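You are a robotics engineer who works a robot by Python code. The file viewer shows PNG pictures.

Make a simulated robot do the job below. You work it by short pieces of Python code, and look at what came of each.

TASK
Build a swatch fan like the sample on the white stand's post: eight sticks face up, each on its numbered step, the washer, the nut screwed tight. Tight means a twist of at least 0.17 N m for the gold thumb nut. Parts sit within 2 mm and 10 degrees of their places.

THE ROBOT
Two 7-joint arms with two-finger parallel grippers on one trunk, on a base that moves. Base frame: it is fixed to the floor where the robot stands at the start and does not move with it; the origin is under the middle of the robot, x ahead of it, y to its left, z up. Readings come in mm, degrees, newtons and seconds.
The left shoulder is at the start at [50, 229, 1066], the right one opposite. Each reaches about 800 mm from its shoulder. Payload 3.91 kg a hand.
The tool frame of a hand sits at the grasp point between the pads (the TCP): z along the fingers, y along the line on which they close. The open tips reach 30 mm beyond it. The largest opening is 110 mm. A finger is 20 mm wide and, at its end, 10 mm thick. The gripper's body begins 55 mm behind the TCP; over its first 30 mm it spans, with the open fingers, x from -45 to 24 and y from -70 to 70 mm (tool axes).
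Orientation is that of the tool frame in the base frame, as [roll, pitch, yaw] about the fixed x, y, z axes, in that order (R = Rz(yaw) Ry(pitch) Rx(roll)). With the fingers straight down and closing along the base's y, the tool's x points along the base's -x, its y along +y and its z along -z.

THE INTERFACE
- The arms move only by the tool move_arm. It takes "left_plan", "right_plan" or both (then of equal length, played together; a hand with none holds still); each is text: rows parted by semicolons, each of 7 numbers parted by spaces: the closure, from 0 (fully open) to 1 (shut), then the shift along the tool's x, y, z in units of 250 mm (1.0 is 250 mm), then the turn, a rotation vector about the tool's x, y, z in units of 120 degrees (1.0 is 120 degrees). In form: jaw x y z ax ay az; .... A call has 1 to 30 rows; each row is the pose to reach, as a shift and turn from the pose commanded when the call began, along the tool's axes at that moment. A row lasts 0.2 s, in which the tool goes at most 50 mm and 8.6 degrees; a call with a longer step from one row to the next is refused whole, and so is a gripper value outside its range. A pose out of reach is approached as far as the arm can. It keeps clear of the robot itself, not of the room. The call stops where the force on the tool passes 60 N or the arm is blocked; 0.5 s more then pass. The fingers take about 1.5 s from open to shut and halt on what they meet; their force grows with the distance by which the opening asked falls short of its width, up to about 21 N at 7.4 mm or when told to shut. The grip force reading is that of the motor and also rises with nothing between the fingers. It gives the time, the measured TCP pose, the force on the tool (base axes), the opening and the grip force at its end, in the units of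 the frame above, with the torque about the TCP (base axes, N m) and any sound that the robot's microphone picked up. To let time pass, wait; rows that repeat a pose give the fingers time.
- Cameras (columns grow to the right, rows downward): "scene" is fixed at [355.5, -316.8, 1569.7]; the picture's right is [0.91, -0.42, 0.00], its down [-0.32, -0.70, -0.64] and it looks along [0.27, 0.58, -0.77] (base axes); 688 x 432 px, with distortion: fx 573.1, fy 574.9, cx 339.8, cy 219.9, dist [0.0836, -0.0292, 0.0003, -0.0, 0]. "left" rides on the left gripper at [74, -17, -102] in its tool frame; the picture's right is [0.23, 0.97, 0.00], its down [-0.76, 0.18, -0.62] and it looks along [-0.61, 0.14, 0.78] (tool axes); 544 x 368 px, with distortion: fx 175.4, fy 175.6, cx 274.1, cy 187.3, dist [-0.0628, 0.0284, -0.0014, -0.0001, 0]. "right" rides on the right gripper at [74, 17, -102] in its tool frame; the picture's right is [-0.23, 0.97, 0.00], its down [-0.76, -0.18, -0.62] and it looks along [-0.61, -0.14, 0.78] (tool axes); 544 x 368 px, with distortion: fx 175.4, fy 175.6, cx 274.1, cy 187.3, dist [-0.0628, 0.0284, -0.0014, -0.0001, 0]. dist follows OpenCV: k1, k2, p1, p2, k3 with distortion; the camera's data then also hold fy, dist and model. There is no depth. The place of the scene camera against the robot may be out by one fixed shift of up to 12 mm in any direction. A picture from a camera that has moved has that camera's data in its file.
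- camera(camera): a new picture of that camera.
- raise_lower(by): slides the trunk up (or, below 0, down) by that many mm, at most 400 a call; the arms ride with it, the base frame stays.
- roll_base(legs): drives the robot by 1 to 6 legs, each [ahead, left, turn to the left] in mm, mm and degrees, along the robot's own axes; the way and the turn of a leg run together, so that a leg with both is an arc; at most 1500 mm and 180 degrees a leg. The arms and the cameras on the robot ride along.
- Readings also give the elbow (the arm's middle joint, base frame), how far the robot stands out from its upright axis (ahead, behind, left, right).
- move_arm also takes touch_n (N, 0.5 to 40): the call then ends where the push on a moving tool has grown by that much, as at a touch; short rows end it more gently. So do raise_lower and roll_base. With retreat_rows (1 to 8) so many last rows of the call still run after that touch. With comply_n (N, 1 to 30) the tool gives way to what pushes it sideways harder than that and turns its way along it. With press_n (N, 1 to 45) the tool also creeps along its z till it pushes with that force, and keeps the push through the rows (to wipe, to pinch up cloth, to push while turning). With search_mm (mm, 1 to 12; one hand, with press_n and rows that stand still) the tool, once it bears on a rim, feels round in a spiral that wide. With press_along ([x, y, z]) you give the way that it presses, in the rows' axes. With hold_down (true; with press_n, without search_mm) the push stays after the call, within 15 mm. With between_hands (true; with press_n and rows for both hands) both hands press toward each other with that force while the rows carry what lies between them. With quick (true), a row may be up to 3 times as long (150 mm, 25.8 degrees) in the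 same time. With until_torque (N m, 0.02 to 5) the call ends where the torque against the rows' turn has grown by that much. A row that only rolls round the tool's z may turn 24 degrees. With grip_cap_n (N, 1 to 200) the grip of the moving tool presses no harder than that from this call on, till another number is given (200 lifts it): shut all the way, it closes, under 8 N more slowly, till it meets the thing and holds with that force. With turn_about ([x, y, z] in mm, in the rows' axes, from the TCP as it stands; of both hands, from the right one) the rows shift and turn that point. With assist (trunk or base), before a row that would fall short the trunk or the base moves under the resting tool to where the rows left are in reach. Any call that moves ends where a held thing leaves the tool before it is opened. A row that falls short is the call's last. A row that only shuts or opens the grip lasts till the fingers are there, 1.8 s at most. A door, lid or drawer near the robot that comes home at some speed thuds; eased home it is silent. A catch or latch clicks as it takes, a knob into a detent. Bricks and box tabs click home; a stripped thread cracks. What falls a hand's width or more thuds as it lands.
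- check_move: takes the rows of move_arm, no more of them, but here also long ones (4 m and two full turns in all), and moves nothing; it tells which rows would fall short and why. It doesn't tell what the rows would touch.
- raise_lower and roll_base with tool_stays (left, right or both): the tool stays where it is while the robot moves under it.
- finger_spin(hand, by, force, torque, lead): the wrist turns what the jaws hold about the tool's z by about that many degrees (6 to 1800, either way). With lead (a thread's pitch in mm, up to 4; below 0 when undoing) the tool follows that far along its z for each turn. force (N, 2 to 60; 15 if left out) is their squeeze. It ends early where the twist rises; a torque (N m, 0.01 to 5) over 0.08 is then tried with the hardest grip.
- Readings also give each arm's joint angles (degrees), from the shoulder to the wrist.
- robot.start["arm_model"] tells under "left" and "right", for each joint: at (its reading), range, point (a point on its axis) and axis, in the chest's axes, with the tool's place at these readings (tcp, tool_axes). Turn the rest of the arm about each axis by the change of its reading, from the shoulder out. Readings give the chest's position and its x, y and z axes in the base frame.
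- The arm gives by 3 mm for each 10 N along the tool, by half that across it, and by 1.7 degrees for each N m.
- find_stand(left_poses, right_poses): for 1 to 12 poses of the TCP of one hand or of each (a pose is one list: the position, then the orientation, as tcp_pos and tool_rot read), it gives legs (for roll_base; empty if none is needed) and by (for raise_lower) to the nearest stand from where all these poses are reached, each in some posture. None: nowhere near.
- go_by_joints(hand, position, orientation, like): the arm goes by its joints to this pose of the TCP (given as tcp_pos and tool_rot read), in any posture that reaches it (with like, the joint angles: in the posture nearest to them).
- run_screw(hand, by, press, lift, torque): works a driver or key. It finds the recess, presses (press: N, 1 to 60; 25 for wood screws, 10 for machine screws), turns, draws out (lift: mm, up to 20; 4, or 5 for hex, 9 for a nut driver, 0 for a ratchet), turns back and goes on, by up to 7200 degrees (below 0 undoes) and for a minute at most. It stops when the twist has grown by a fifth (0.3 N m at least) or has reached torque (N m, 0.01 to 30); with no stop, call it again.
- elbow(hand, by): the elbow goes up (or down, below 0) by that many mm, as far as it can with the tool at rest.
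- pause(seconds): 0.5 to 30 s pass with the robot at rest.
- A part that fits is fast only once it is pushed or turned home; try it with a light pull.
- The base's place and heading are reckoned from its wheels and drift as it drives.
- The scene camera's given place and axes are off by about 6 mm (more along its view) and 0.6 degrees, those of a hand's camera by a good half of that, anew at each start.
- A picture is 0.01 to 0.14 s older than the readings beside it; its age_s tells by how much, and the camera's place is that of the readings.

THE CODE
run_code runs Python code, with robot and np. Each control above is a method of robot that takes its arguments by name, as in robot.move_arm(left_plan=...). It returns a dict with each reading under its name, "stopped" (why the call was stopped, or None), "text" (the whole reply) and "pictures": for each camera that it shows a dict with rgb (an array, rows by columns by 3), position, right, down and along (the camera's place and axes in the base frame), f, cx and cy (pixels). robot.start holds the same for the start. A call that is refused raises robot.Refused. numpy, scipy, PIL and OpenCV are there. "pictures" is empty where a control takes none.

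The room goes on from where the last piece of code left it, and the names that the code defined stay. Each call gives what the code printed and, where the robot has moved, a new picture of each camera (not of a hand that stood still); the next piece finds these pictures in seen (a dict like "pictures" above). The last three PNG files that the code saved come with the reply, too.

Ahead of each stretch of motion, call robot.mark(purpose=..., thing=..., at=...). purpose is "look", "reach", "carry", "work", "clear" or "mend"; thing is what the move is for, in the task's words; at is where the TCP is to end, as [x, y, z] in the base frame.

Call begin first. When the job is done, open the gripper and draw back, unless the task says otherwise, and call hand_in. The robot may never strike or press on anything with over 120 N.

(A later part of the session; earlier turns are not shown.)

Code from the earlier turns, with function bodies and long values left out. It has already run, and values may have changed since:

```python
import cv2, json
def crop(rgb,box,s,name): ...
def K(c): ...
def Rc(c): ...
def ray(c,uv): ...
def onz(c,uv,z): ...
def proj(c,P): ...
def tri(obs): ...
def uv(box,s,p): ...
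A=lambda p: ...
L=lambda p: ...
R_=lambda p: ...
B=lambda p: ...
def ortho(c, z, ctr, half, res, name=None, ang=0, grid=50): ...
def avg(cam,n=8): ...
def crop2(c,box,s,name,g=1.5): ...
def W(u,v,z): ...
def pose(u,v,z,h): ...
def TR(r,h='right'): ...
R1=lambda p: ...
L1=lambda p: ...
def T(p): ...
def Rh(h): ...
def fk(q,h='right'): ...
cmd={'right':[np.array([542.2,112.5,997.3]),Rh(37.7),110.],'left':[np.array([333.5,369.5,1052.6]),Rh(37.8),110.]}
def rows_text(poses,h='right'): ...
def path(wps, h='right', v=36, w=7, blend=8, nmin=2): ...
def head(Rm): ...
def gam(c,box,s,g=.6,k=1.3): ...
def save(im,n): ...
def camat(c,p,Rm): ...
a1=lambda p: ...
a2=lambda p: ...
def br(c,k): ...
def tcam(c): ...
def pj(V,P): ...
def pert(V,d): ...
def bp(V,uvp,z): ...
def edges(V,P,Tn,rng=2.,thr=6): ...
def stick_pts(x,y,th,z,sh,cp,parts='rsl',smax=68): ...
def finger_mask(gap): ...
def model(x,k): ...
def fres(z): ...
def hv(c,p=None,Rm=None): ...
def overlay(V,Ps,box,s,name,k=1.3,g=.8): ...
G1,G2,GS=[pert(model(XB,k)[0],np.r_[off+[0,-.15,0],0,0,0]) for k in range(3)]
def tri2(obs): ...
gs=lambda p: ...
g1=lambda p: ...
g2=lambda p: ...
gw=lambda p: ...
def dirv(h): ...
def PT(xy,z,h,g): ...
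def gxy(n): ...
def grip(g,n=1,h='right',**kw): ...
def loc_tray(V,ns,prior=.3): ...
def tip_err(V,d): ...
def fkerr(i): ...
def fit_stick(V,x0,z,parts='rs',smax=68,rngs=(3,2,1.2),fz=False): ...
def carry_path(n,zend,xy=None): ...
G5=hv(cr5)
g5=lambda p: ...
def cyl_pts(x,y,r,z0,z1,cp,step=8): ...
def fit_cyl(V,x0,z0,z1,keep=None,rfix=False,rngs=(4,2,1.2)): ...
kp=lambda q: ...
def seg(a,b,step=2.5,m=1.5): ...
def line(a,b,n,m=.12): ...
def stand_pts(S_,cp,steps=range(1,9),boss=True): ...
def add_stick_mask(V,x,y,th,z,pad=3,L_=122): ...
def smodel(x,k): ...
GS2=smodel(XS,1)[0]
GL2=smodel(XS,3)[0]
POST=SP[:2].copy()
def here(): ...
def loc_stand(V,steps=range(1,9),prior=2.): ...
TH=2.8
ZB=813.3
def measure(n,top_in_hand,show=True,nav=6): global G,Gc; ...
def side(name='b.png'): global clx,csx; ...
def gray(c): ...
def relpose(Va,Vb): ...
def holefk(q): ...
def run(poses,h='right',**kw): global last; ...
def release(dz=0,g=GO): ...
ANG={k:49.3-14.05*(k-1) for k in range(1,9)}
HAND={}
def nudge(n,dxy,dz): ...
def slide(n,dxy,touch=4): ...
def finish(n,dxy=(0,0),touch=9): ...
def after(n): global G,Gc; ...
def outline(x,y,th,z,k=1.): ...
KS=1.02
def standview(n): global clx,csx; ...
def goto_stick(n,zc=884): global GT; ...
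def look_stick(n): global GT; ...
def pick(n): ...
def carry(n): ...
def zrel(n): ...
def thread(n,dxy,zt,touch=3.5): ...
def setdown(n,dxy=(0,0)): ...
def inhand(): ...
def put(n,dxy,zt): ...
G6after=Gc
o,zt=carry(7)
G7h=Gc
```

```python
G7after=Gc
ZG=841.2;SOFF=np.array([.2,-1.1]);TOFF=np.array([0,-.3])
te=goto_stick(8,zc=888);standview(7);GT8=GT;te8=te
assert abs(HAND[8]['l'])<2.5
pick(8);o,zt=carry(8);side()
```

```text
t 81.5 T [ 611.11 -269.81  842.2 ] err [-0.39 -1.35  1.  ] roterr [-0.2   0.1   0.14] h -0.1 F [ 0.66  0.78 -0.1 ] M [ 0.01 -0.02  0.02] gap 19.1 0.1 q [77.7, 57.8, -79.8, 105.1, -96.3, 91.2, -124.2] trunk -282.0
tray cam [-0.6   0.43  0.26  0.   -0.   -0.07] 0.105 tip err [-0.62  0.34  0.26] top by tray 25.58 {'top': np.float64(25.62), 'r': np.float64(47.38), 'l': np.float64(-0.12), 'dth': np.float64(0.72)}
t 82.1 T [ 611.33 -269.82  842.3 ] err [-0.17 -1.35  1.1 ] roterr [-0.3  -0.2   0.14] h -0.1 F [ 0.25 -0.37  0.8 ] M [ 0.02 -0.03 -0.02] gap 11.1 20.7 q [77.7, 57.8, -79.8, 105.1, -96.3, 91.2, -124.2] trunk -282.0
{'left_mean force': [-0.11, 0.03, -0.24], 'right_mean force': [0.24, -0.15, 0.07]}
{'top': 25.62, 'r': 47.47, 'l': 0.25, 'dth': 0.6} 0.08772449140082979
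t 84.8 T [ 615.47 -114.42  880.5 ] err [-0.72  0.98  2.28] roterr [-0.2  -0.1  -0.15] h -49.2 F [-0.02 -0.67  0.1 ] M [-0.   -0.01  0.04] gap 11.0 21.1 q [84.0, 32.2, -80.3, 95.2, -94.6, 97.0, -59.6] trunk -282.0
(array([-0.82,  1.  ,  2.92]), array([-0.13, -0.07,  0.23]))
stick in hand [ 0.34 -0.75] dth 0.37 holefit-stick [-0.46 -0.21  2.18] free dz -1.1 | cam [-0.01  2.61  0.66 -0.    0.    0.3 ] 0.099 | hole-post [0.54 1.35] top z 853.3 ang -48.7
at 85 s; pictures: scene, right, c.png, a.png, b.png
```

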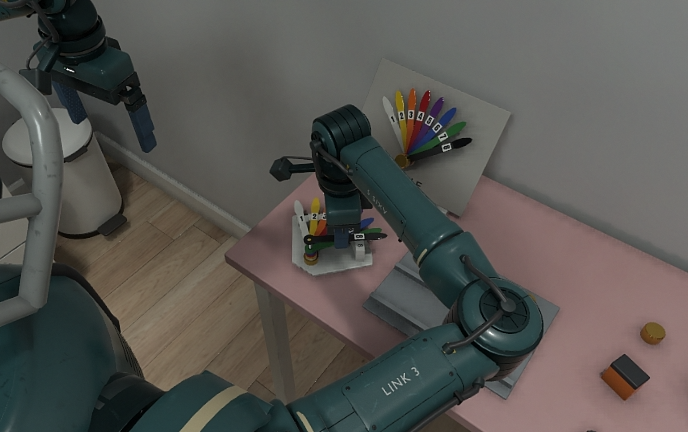

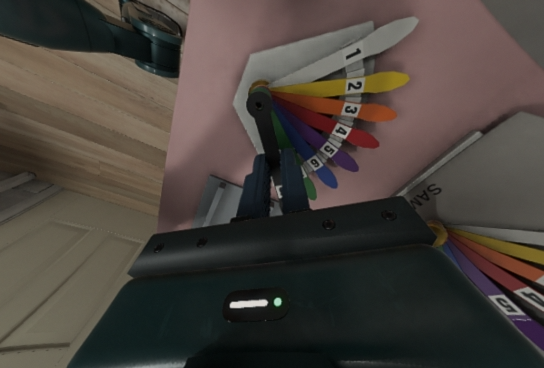

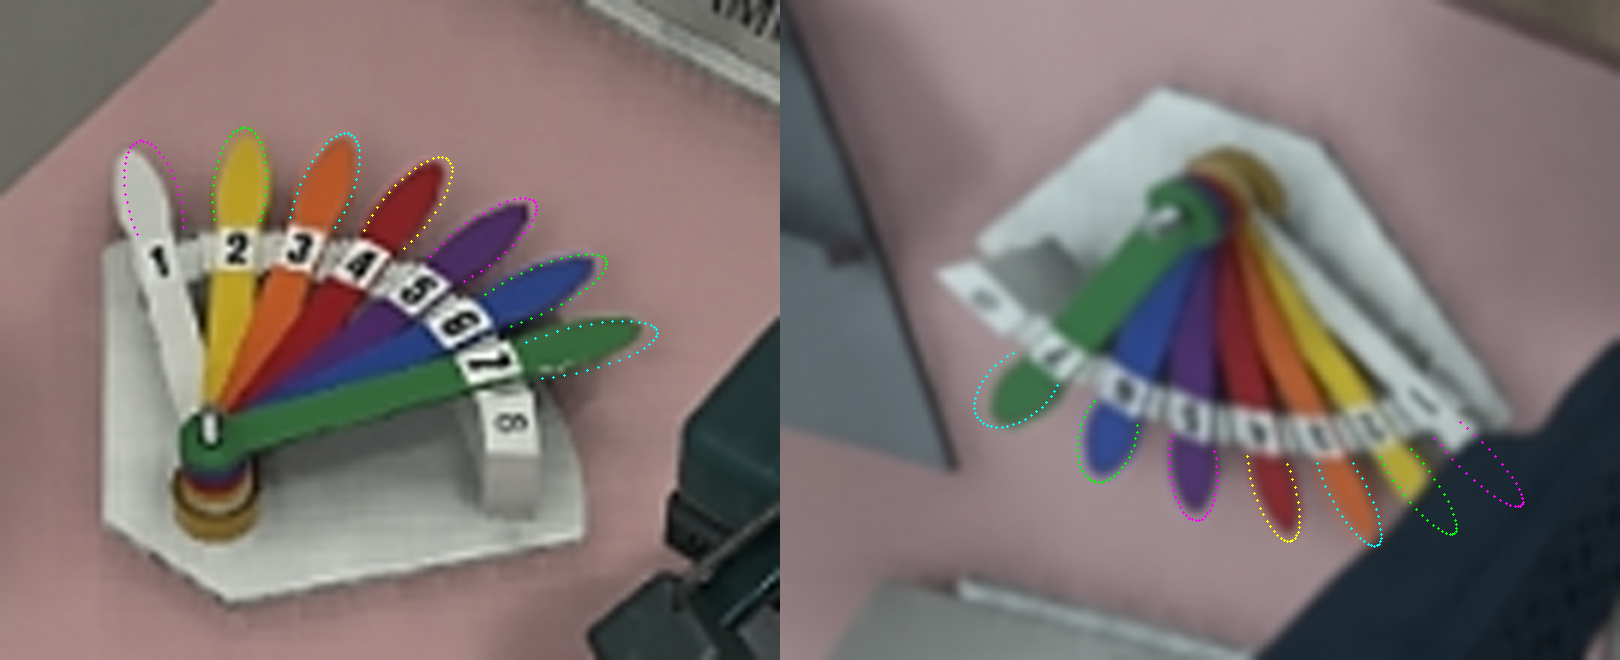

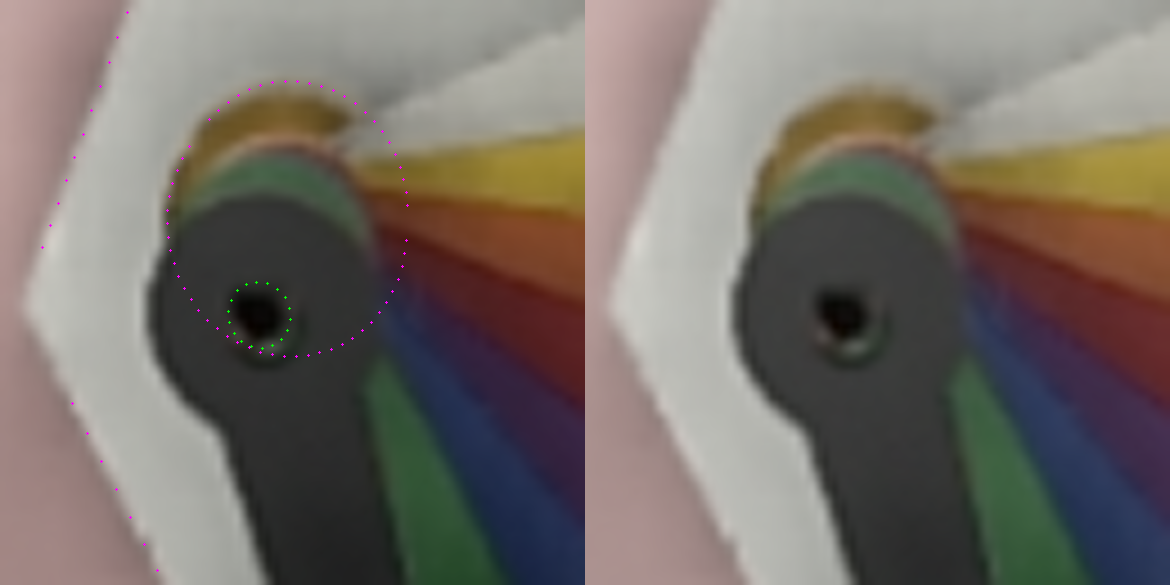

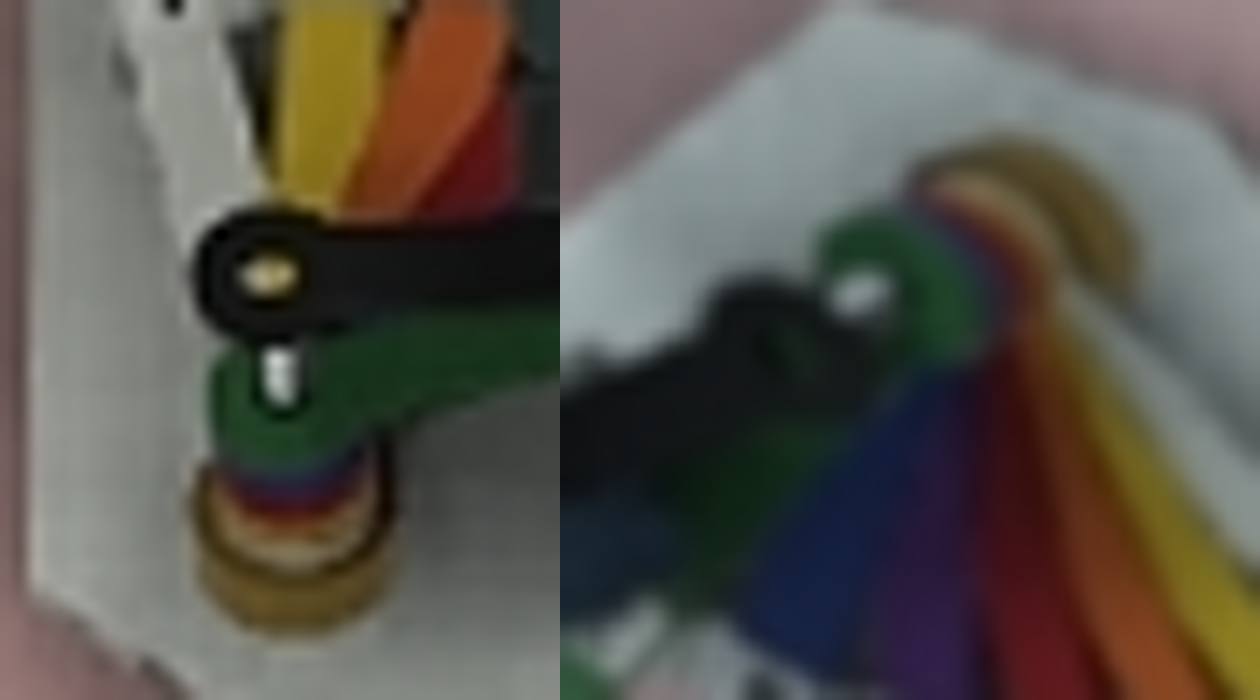

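```python
G8h=Gc
thread.__defaults__=(4.5,)
put(8,[-.15,-.75],zt+1.3)
```

```text
t 86.3 T [ 616.99 -115.59  870.4 ] err [0.95 0.56 1.25] roterr [-0.   -0.2  -0.25] h -49.1 F [ 0.66 -0.25  0.6 ] M [0.02 0.01 0.04] gap 11.0 20.9 q [83.2, 32.6, -80.7, 95.3, -95.3, 96.1, -60.0] trunk -282.0
stick in hand [ 0.36 -0.88] dth 0.58 holefit-stick [-0.56  0.39  2.15] free dz -1.5 | cam [ 0.29  1.47  2.21 -0.    0.    0.36] 0.125 | hole-post [ 0.75 -0.68] top z 845.7 ang -48.4
shift in hand -0.26
Traceback (most recent call last):
  File "code53", line 3, in <module>
    put(8,[-.15,-.75],zt+1.3)
    ~~~^^^^^^^^^^^^^^^^^^^^^^
  File "code44", line 7, in put
    assert last['stopped'] is None and abs(dr)<.55 and last['right_wrist_force'][2]<1.8 and np.linalg.norm(o-[0,.2])<1.0
           ^^^^^^^^^^^^^^^^^^^^^^^^^^^^^^^^^^^^^^^^^^^^^^^^^^^^^^^^^^^^^^^^^^^^^^^^^^^^^^^^^^^^^^^^^^^^^^^^^^^^^^^^^^^^^
AssertionError
at 86 s; pictures: scene, right, a.png
```

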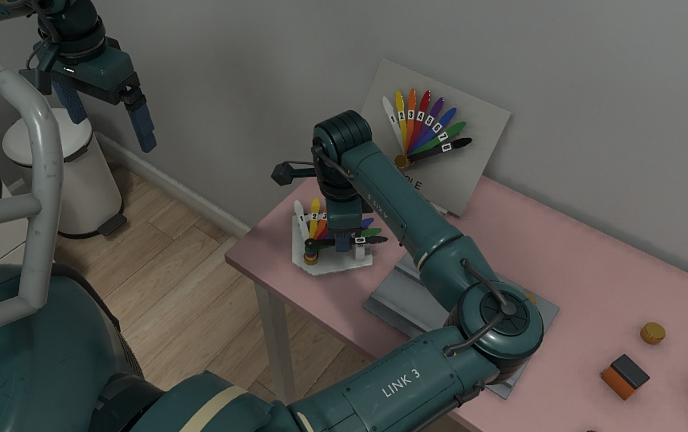

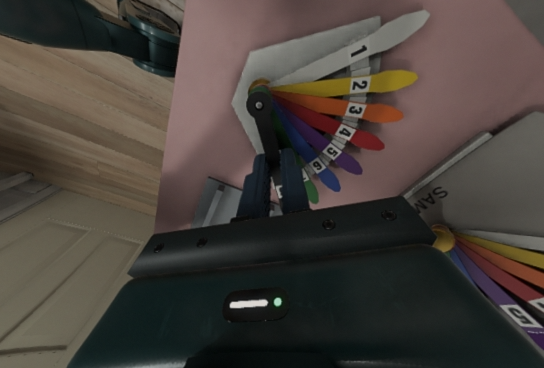

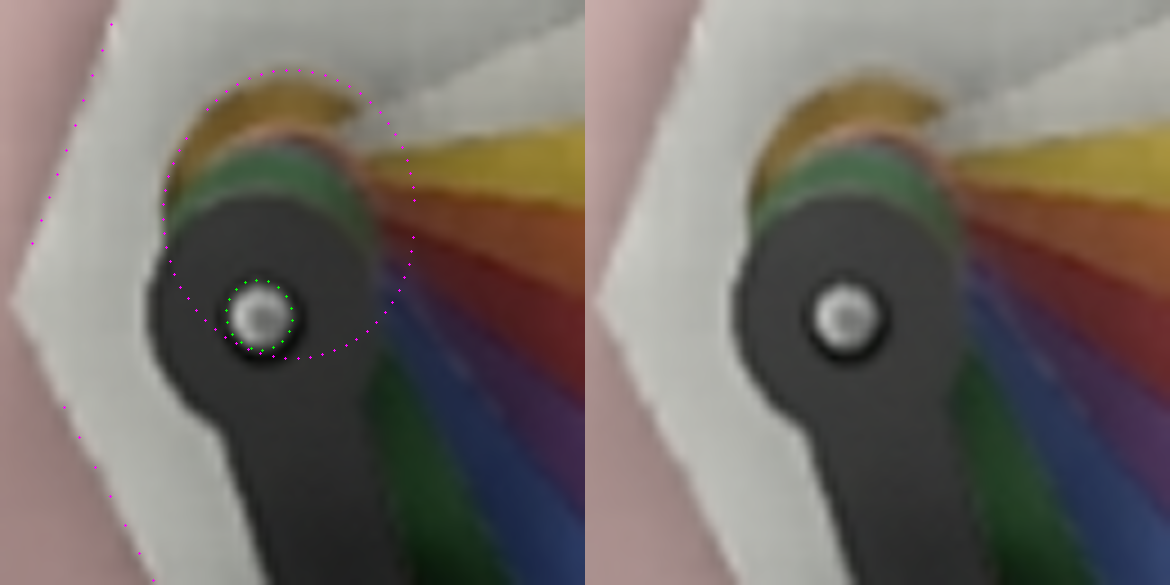

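```python
cmd['right'][0]=cmd['right'][0]+[0,0,1.2]
setdown(8,(-.25,.1));G8after=Gc
# washer and nut from earlier views
for nm,V in(('G7h',G7h),):pass
print('washer by scene',[bp(GS,uv((440,245),11,(318,316)),z) for z in(802,804,806)])
print('nut by scene',[bp(GS,uv((440,245),11,(965,597)),z) for z in(816,818,820)])
```

```text
t 87.3 T [ 616.74 -116.26  867.3 ] err [ 0.95 -0.2   0.15] roterr [ 0.   -0.1   0.15] h -49.5 F [-0.69  0.61 -0.1 ] M [-0.    0.04  0.02] gap 11.0 20.7 q [82.8, 32.6, -80.9, 95.3, -95.7, 95.7, -59.5] trunk -282.0
stick in hand [ 0.04 -0.87] dth 1.15 holefit-stick [-0.38 -0.47  3.03] free dz -1.1 | cam [ 0.84  1.88 -0.71 -0.    0.   -0.09] 0.124 | hole-post [ 0.48 -0.19] top z 840.8 ang -48.3
tip clearance 0.2
Traceback (most recent call last):
  File "code54", line 2, in <module>
    setdown(8,(-.25,.1));G8after=Gc
    ~~~~~~~^^^^^^^^^^^^^
  File "code42", line 3, in setdown
    assert last['stopped'] is None and .3<cl_<3.5 and last['right_wrist_force'][2]<2.2
           ^^^^^^^^^^^^^^^^^^^^^^^^^^^^^^^^^^^^^^^^^^^^^^^^^^^^^^^^^^^^^^^^^^^^^^^^^^^
AssertionError
at 87 s; pictures: scene, right, a.png
```

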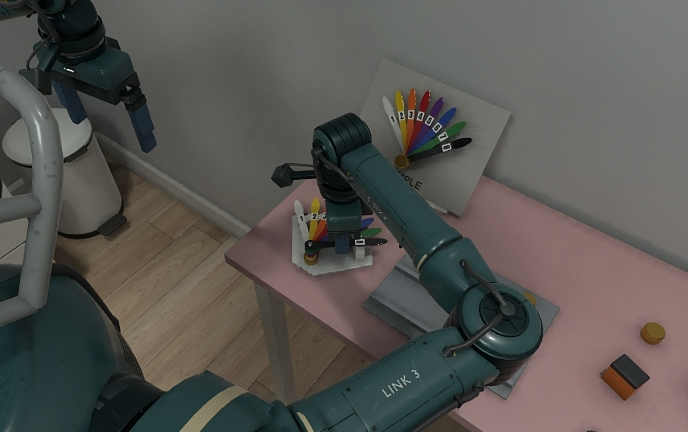

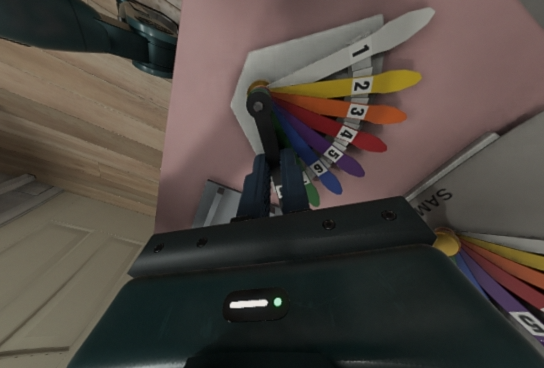

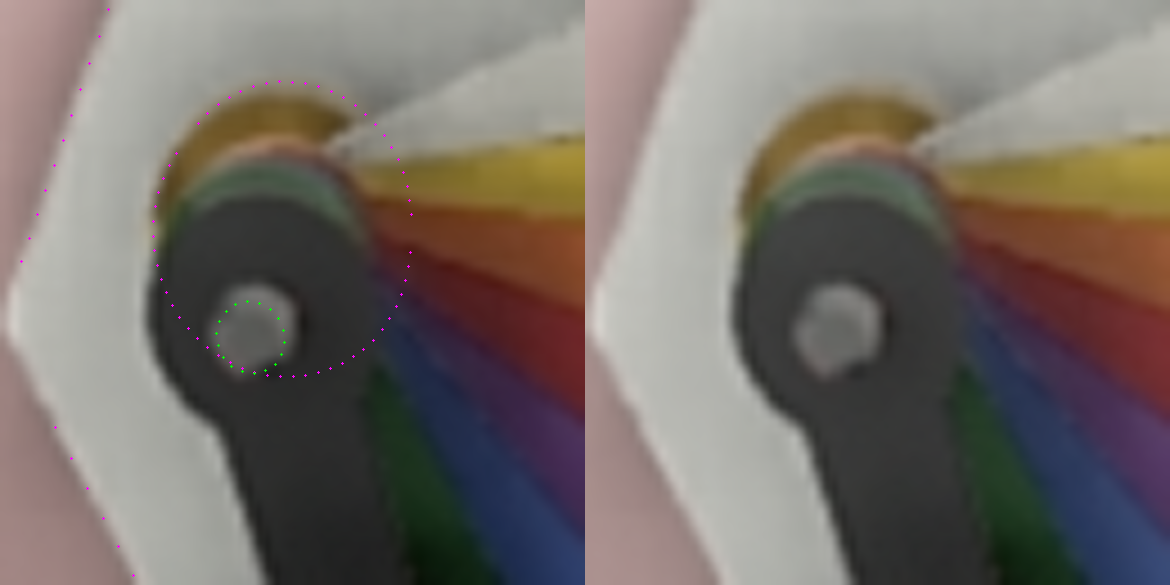

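```python
robot.mark(purpose='clear',thing='stick 8',at=cmd['right'][0].tolist())
grip(18.5);after(8);G8after=Gc
overlay(Gc,[outline(*POST,ANG[k],ZB+TH*k,KS)[:-31] for k in range(1,9)],(200,10,450,220),5,'a.png',1.2,.9)
print('washer by scene',[bp(GS,uv((440,245),11,(318,316)),z) for z in(802,804,806)])
print('nut by scene',[bp(GS,uv((440,245),11,(965,597)),z) for z in(816,818,820)])
def orthoV(V,z,ctr,half,res,k=1.5):
    n=int(2*half/res);jj,ii=np.meshgrid(np.arange(n),np.arange(n));P=np.stack([ctr[0]+(n/2-ii)*res,ctr[1]-(jj-n/2)*res,0*ii+z],-1).reshape(-1,3);q=pj(V,P).astype('f').reshape(n,n,2)
    im=np.clip(cv2.remap(V['c']['flt'],q[...,0].copy(),q[...,1].copy(),cv2.INTER_CUBIC)*k,0,255).astype(np.uint8)
    for g in np.arange(-int(half/10),int(half/10)+1)*10:
        a=int(n/2+g/res);ov=im.copy();cv2.line(ov,(a,0),(a,n),(0,255,255));cv2.line(ov,(0,a),(n,a),(0,255,255));im=cv2.addWeighted(ov,.2,im,.8,0)
        cv2.putText(im,'%d'%(ctr[1]-g),(a+2,12),0,.35,(255,255,0));cv2.putText(im,'%d'%(ctr[0]-g),(2,a-2),0,.35,(255,255,0))
    return im
save(np.hstack([orthoV(V,804,(715,-290),35,.14) for V in(GS,G1,GL2)]),'b.png')
save(gam(GT8['c'],(150,90,400,230),5,.8,1.3),'c.png')
```

```text
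t 88.3 T [ 616.83 -116.3   867.3 ] err [ 1.04 -0.25  0.15] roterr [ 0.   -0.1   0.15] h -49.5 F [ 0.05 -0.94 -0.8 ] M [0.   0.02 0.01] gap 18.0 0.1 q [82.8, 32.6, -80.9, 95.3, -95.7, 95.7, -59.5] trunk -282.0
{'left_mean force': [-0.06, -0.03, 0.14], 'right_mean force': [0.04, 0.04, -0.19]}
cam [ 1.02  2.   -1.11 -0.    0.   -0.18] 0.159 stick (array([585.13, -78.7 , -48.66, 835.01]), np.float64(0.11626027709482559)) want [584.87 -78.45] -49.05000000000001 835.6999999999999
washer by scene [array([ 714.63, -294.93,  802.  ]), array([ 713.18, -295.33,  804.  ]), array([ 711.74, -295.73,  806.  ])]
nut by scene [array([ 716.59, -389.53,  816.  ]), array([ 715.12, -389.68,  818.  ]), array([ 713.64, -389.84,  820.  ])]
at 88 s; pictures: scene, right, a.png, b.png, c.png
```

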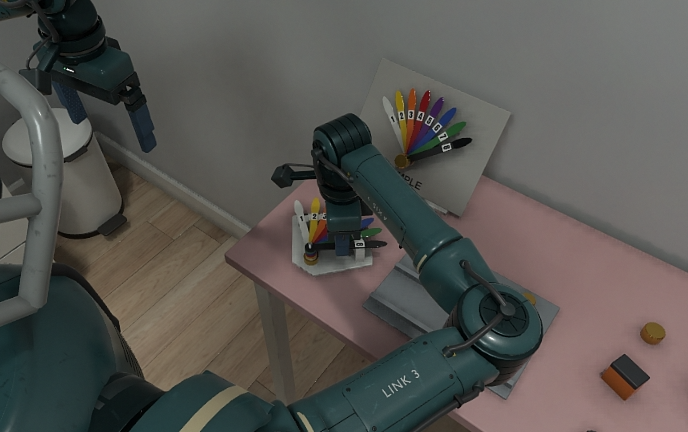

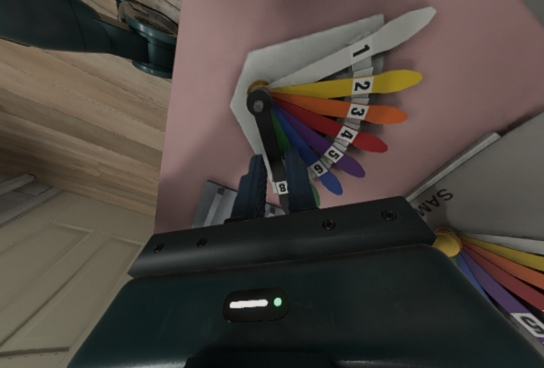

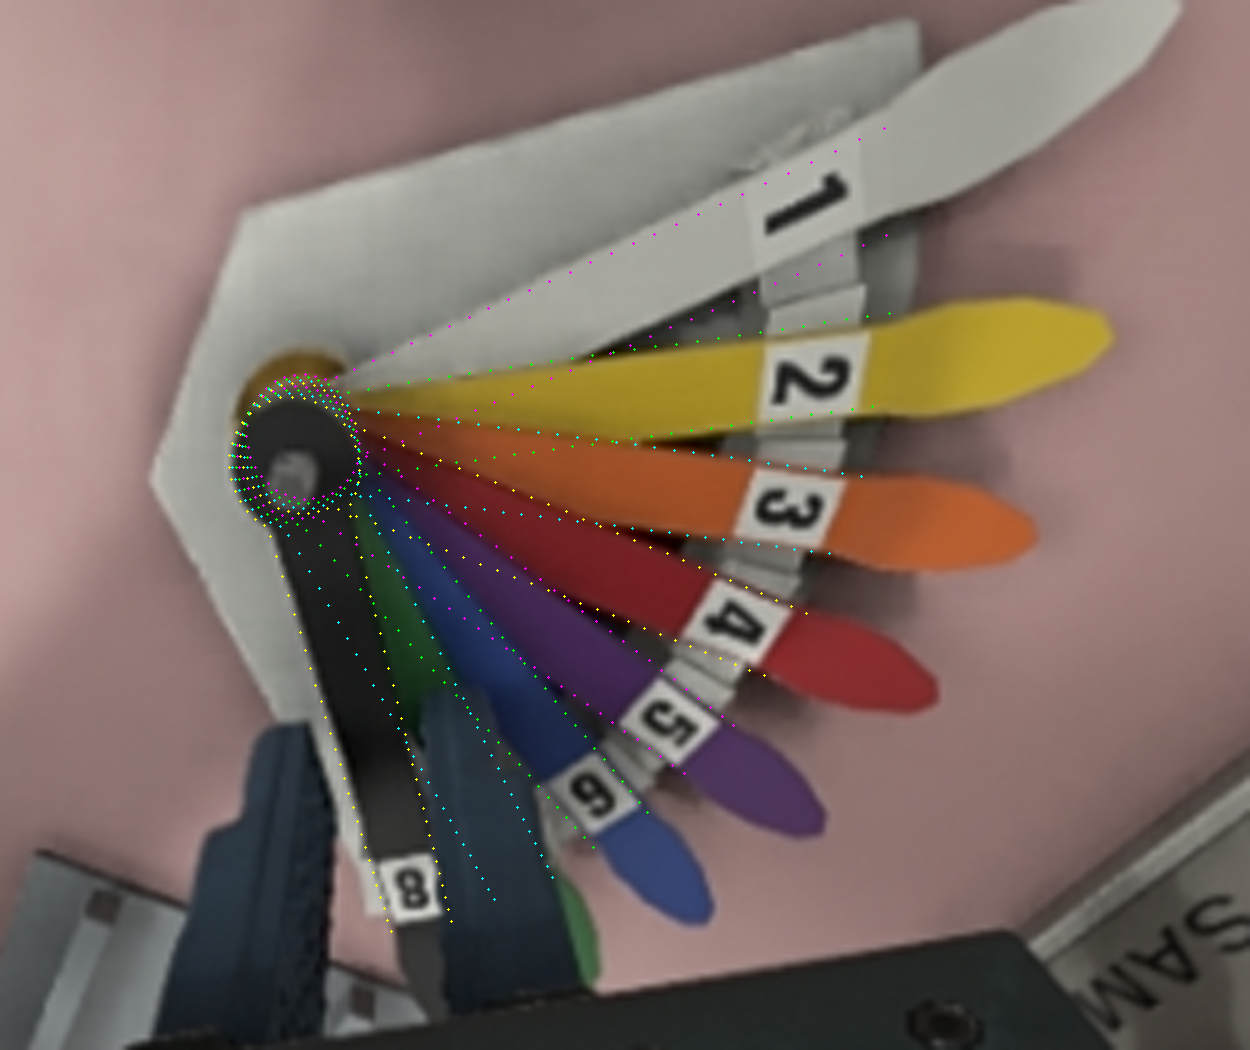

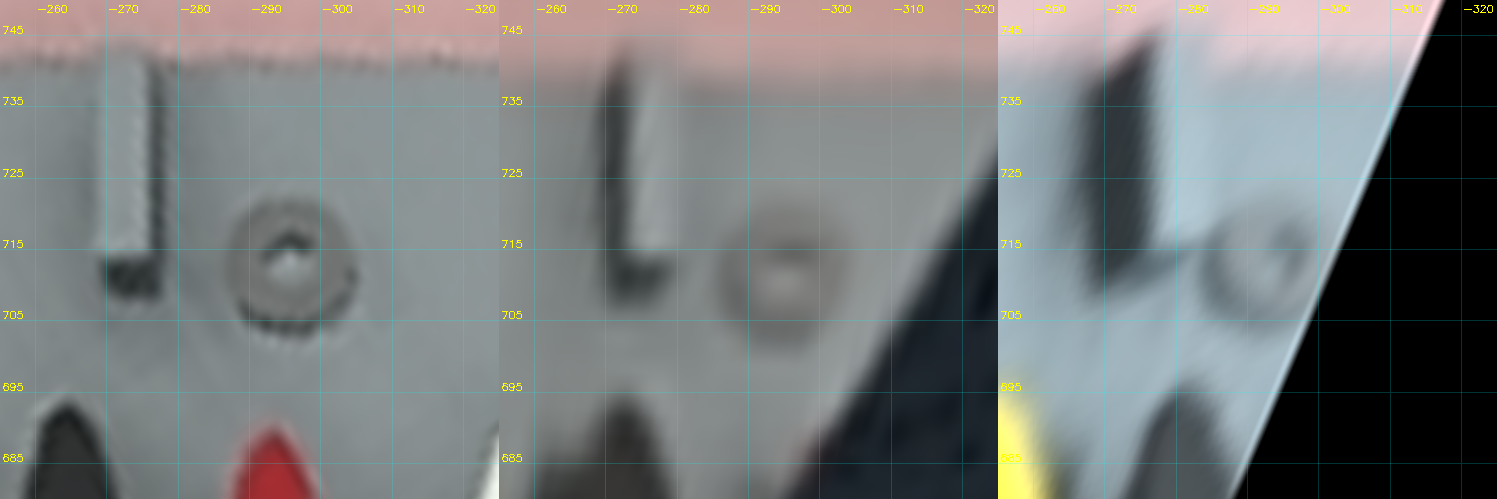

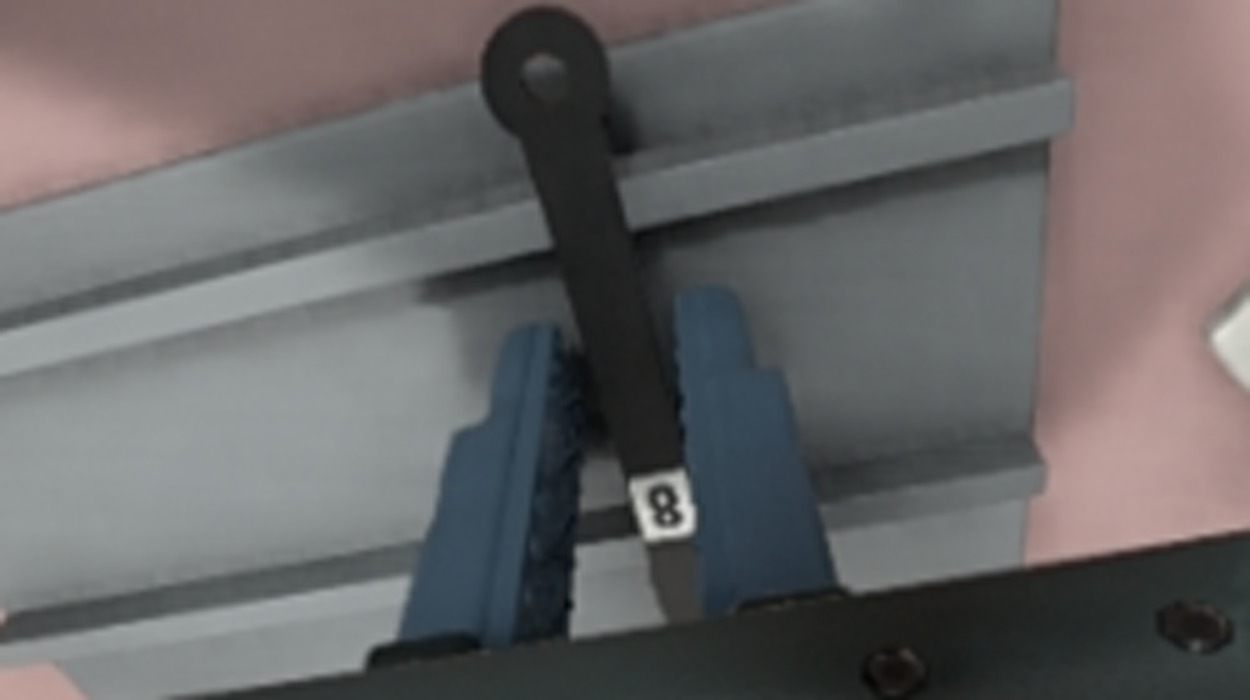

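```python
def polar(V,k,dz=0,res=.1,k_=1.4):
    z=ZB+2.88*k+dz;a=ANG[k];ll,rr=np.meshgrid(np.arange(14,-14,-res),np.arange(95,62,-res));d=dirv(a);n_=dirv(a+90)
    P=np.stack([POST[0]+rr*d[0]+ll*n_[0],POST[1]+rr*d[1]+ll*n_[1],0*rr+z],-1);q=pj(V,P.reshape(-1,3)).astype('f').reshape(*rr.shape,2)
    im=np.clip(cv2.remap(V['c']['flt'],q[...,0].copy(),q[...,1].copy(),cv2.INTER_CUBIC)*k_,0,255).astype(np.uint8)
    for l in range(-12,13,2):
        x=int((14-l)/res);cv2.line(im,(x,0),(x,18 if l%6 else 60),(0,255,255));cv2.line(im,(x,329),(x,311 if l%6 else 270),(0,255,255))
    return im
save(np.vstack([np.hstack([polar(V,k) for k in range(1,6)]) for V in(G8after,G7after,G6after)]),'a.png')
save(np.vstack([np.hstack([polar(V,k,-2.88) for k in ks]) for V,ks in((GS2,range(1,6)),(G5,range(4,9)),(GS2,range(4,9)))]),'b.png')
```

```text
at 88 s; pictures: a.png, b.png
```

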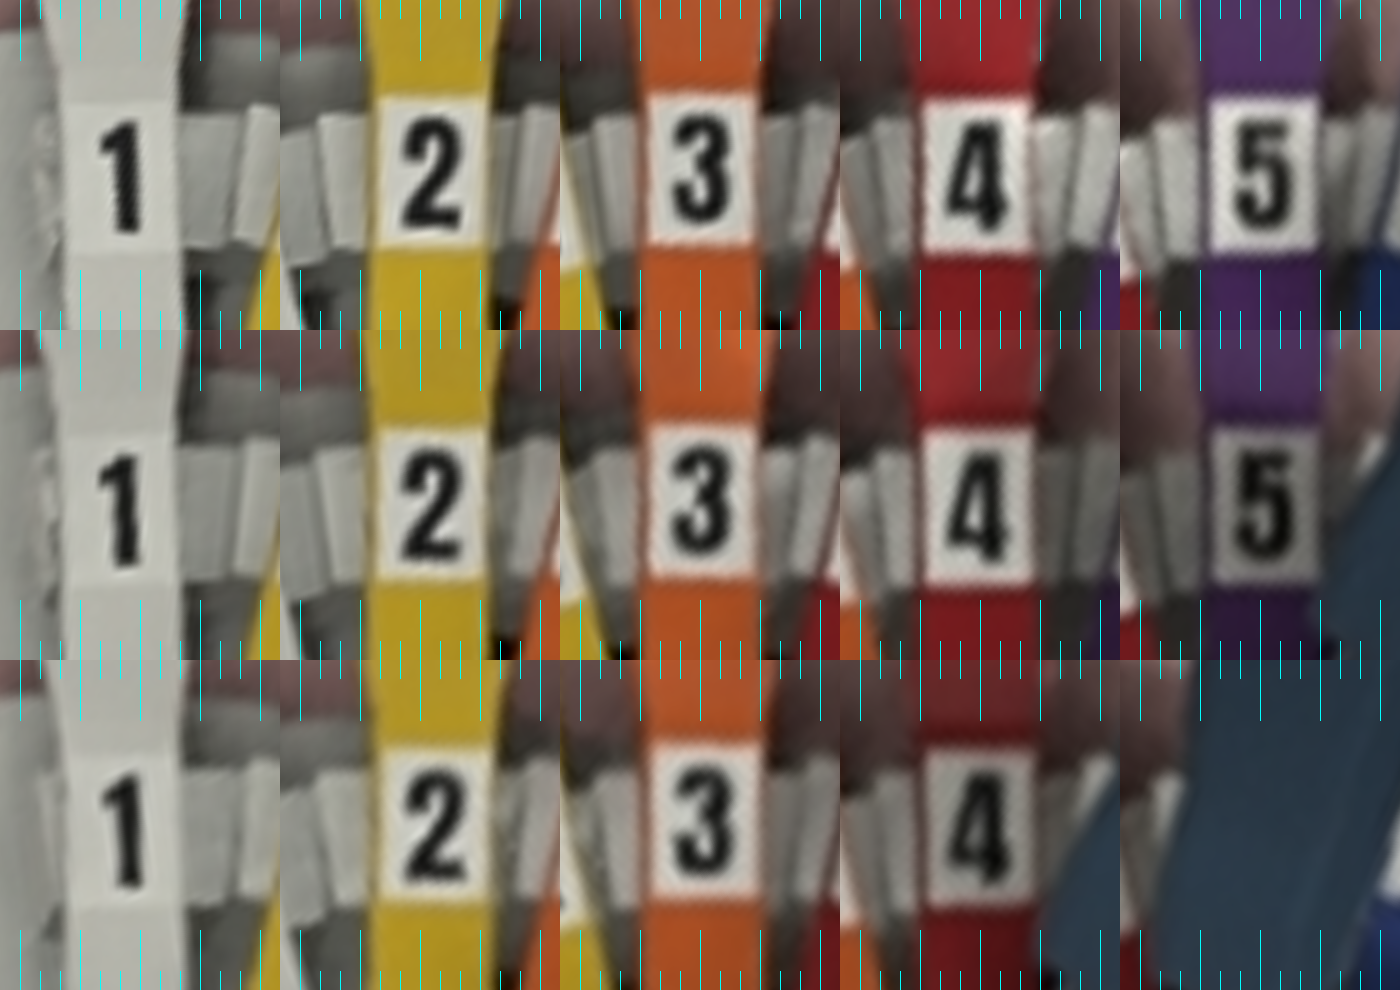

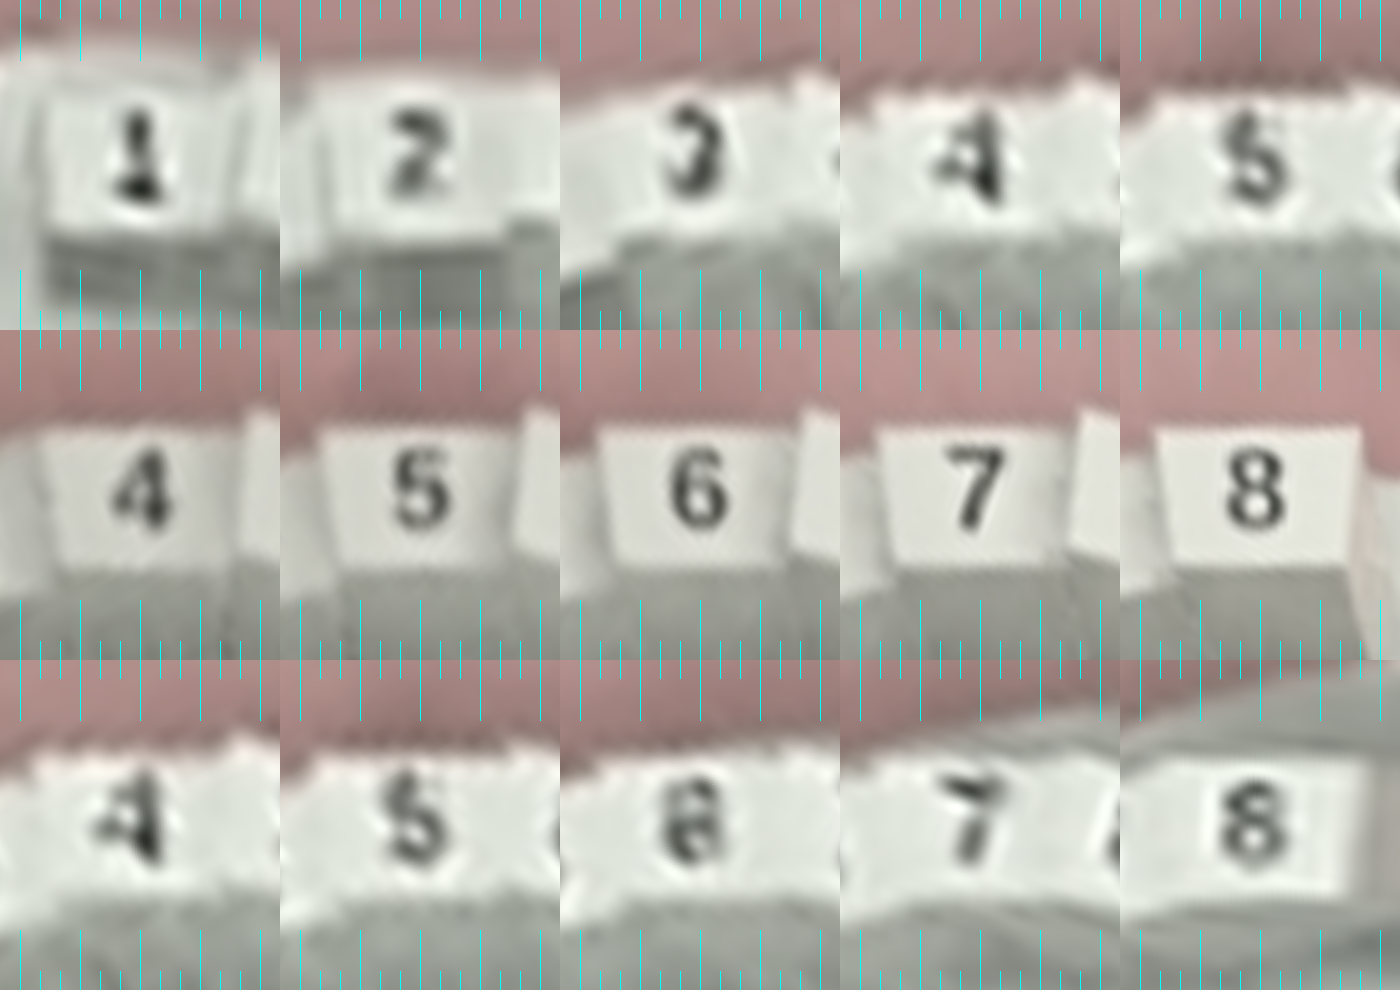

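```python
p,h=here();xy=np.array([713,-297.5]);hw=-88;dd=xy-p[:2];Ld=np.linalg.norm(dd)
robot.mark(purpose='reach',thing='washer',at=W(*xy,832).tolist())
ps=path([PT(p[:2],p[2]+18,h,18.5),PT(p[:2]+dd*20/Ld,893,h+(hw-h)*.1,22),PT(xy-dd*35/Ld,878,hw+(h-hw)*.1,28),PT(xy,856,hw,28),PT(xy,845,hw,28)],v=32,blend=7)
print(robot.check_move(right_plan=rows_text(ps))['text']);run(ps);print(fkerr(-1))
c=avg('right',8);c['mask']=finger_mask(28);GW=hv(c)
save(gam(c,(200,100,350,220),7,.9,1.4),'a.png');save(orthoV(GW,804,(715,-290),35,.1),'b.png');standview(8)
```

```text
every row is in reach
t 90.9 T [ 713.06 -298.27  842.8 ] err [ 0.06 -0.77 -2.2 ] roterr [-0.1 -0.1 -0. ] h -88.0 F [0.94 0.05 0.6 ] M [-0.   -0.01  0.02] gap 27.3 0.0 q [80.1, 47.4, -78.9, 76.3, -97.6, 92.1, -54.9] trunk -282.0
(array([ 0.01, -1.3 ,  0.27]), array([-0.19, -0.1 ,  0.  ]))
at 91 s; pictures: scene, right, a.png, b.png, c.png
```

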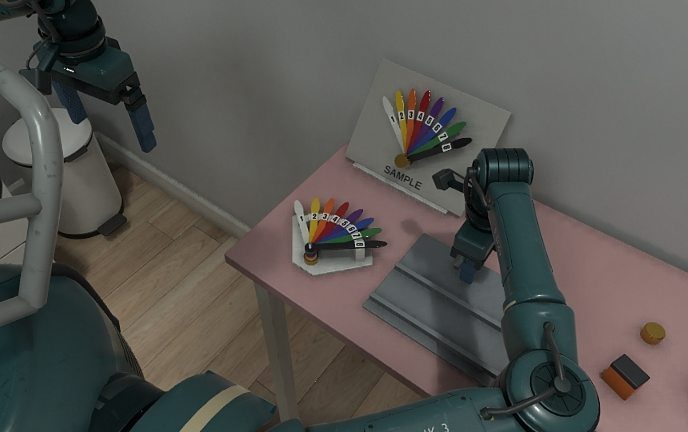

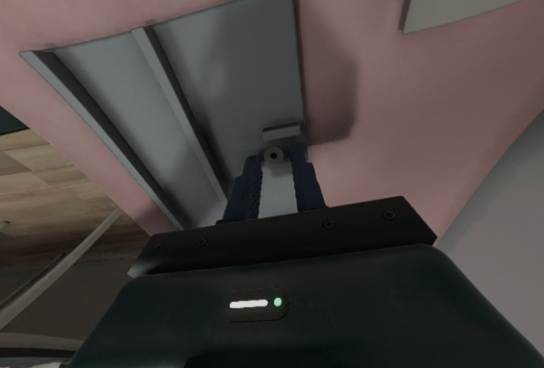

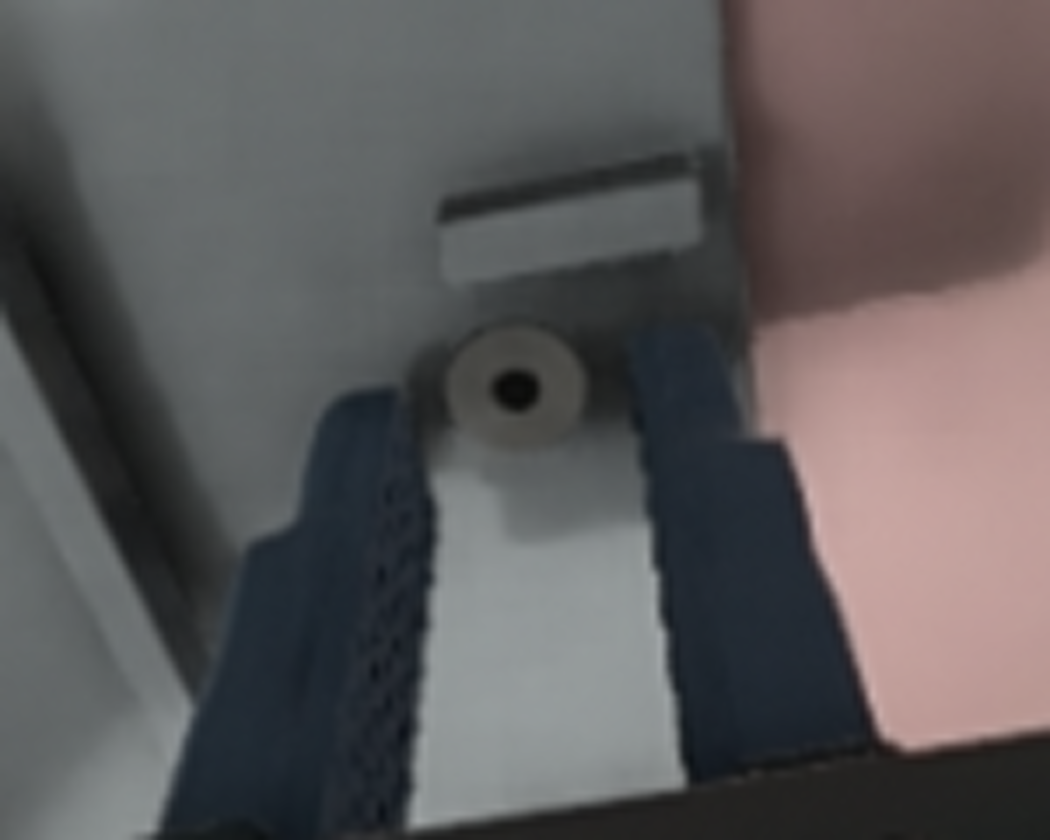

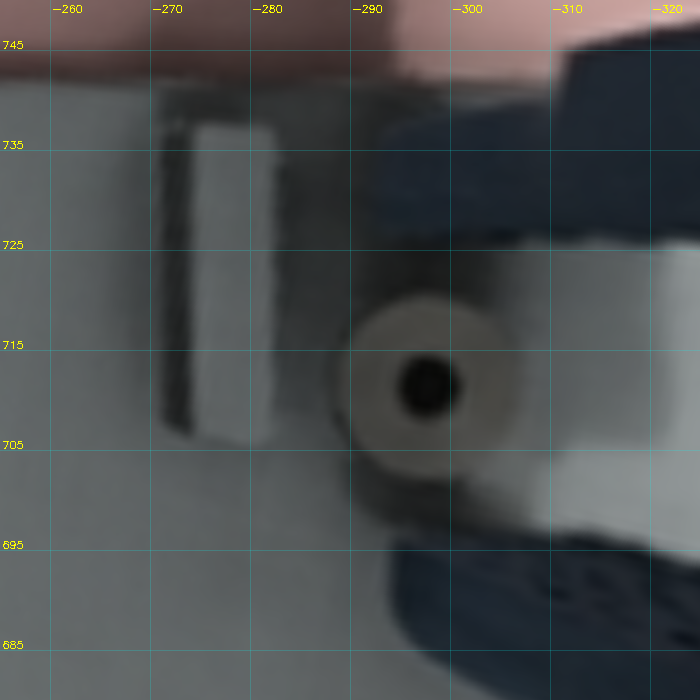

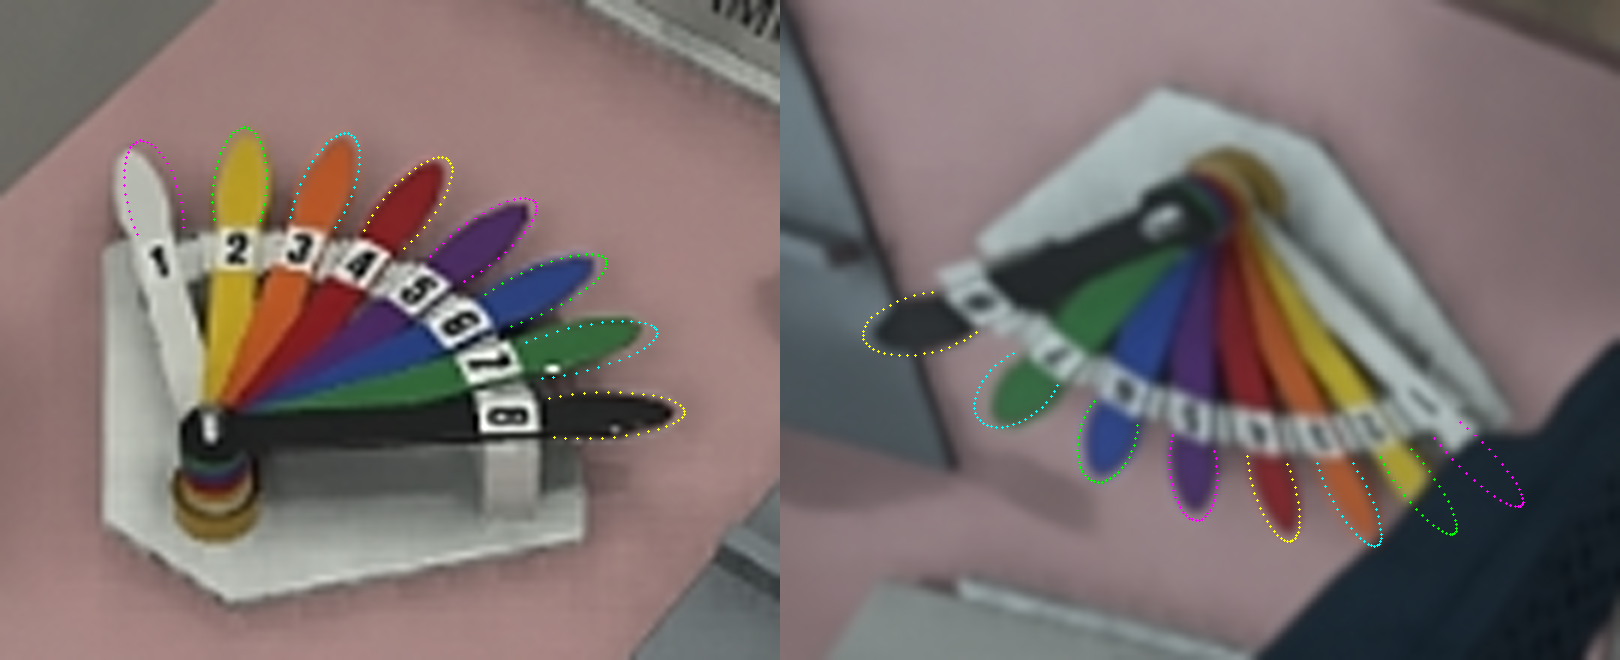

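```python
xy=np.array([711.8,-298.3])
r=run([PT(xy,z,hw,28) for z in(843,840.5,838.5,837,835.8,834.8,833.8,832.8,831.8,830.8,829.8)],touch_n=2.5);print(fkerr(-1))
c=avg('right',8);c['mask']=finger_mask(27.3);GW2=hv(c);p,h=here()
for z in(p[2]-29,p[2]-27,p[2]-25): print(z,fit_cyl(GW2,[711.5,-296.3,9],z,z),fit_cyl(GW2,[711.5,-296.3,3.2],z,z,rngs=(2.5,1.5)))
save(gam(c,(200,100,350,220),7,.9,1.4),'a.png')
```

```text
STOPPED stopped in row 7 (right hand): the force on the tool changed by as much as was asked; the commanded pose now lies on the row's line, as far along as the tool got
t 92.8 T [ 712.04 -298.06  834.8 ] err [0.24 0.24 0.  ] roterr [-0.1 -0.1 -0. ] h -88.0 F [-0.35  0.19  0.5 ] M [-0.02  0.02  0.  ] gap 27.3 0.1 q [79.3, 47.4, -79.1, 76.7, -98.0, 91.3, -54.5] trunk -279.0
(array([-0.38,  1.  , -0.22]), array([-0.28, -0.11,  0.01]))
805.8 (array([ 712.37, -298.11,    8.87]), 0.081, 43) (array([ 712.34, -298.01,    3.14]), 0.073, 45)
807.8 (array([ 712.59, -296.97,    8.74]), 0.081, 43) (array([ 712.57, -296.88,    3.09]), 0.076, 45)
809.8 (array([ 712.81, -295.83,    8.6 ]), 0.079, 43) (array([ 712.79, -295.74,    3.04]), 0.083, 45)
at 93 s; pictures: scene, right, a.png
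```

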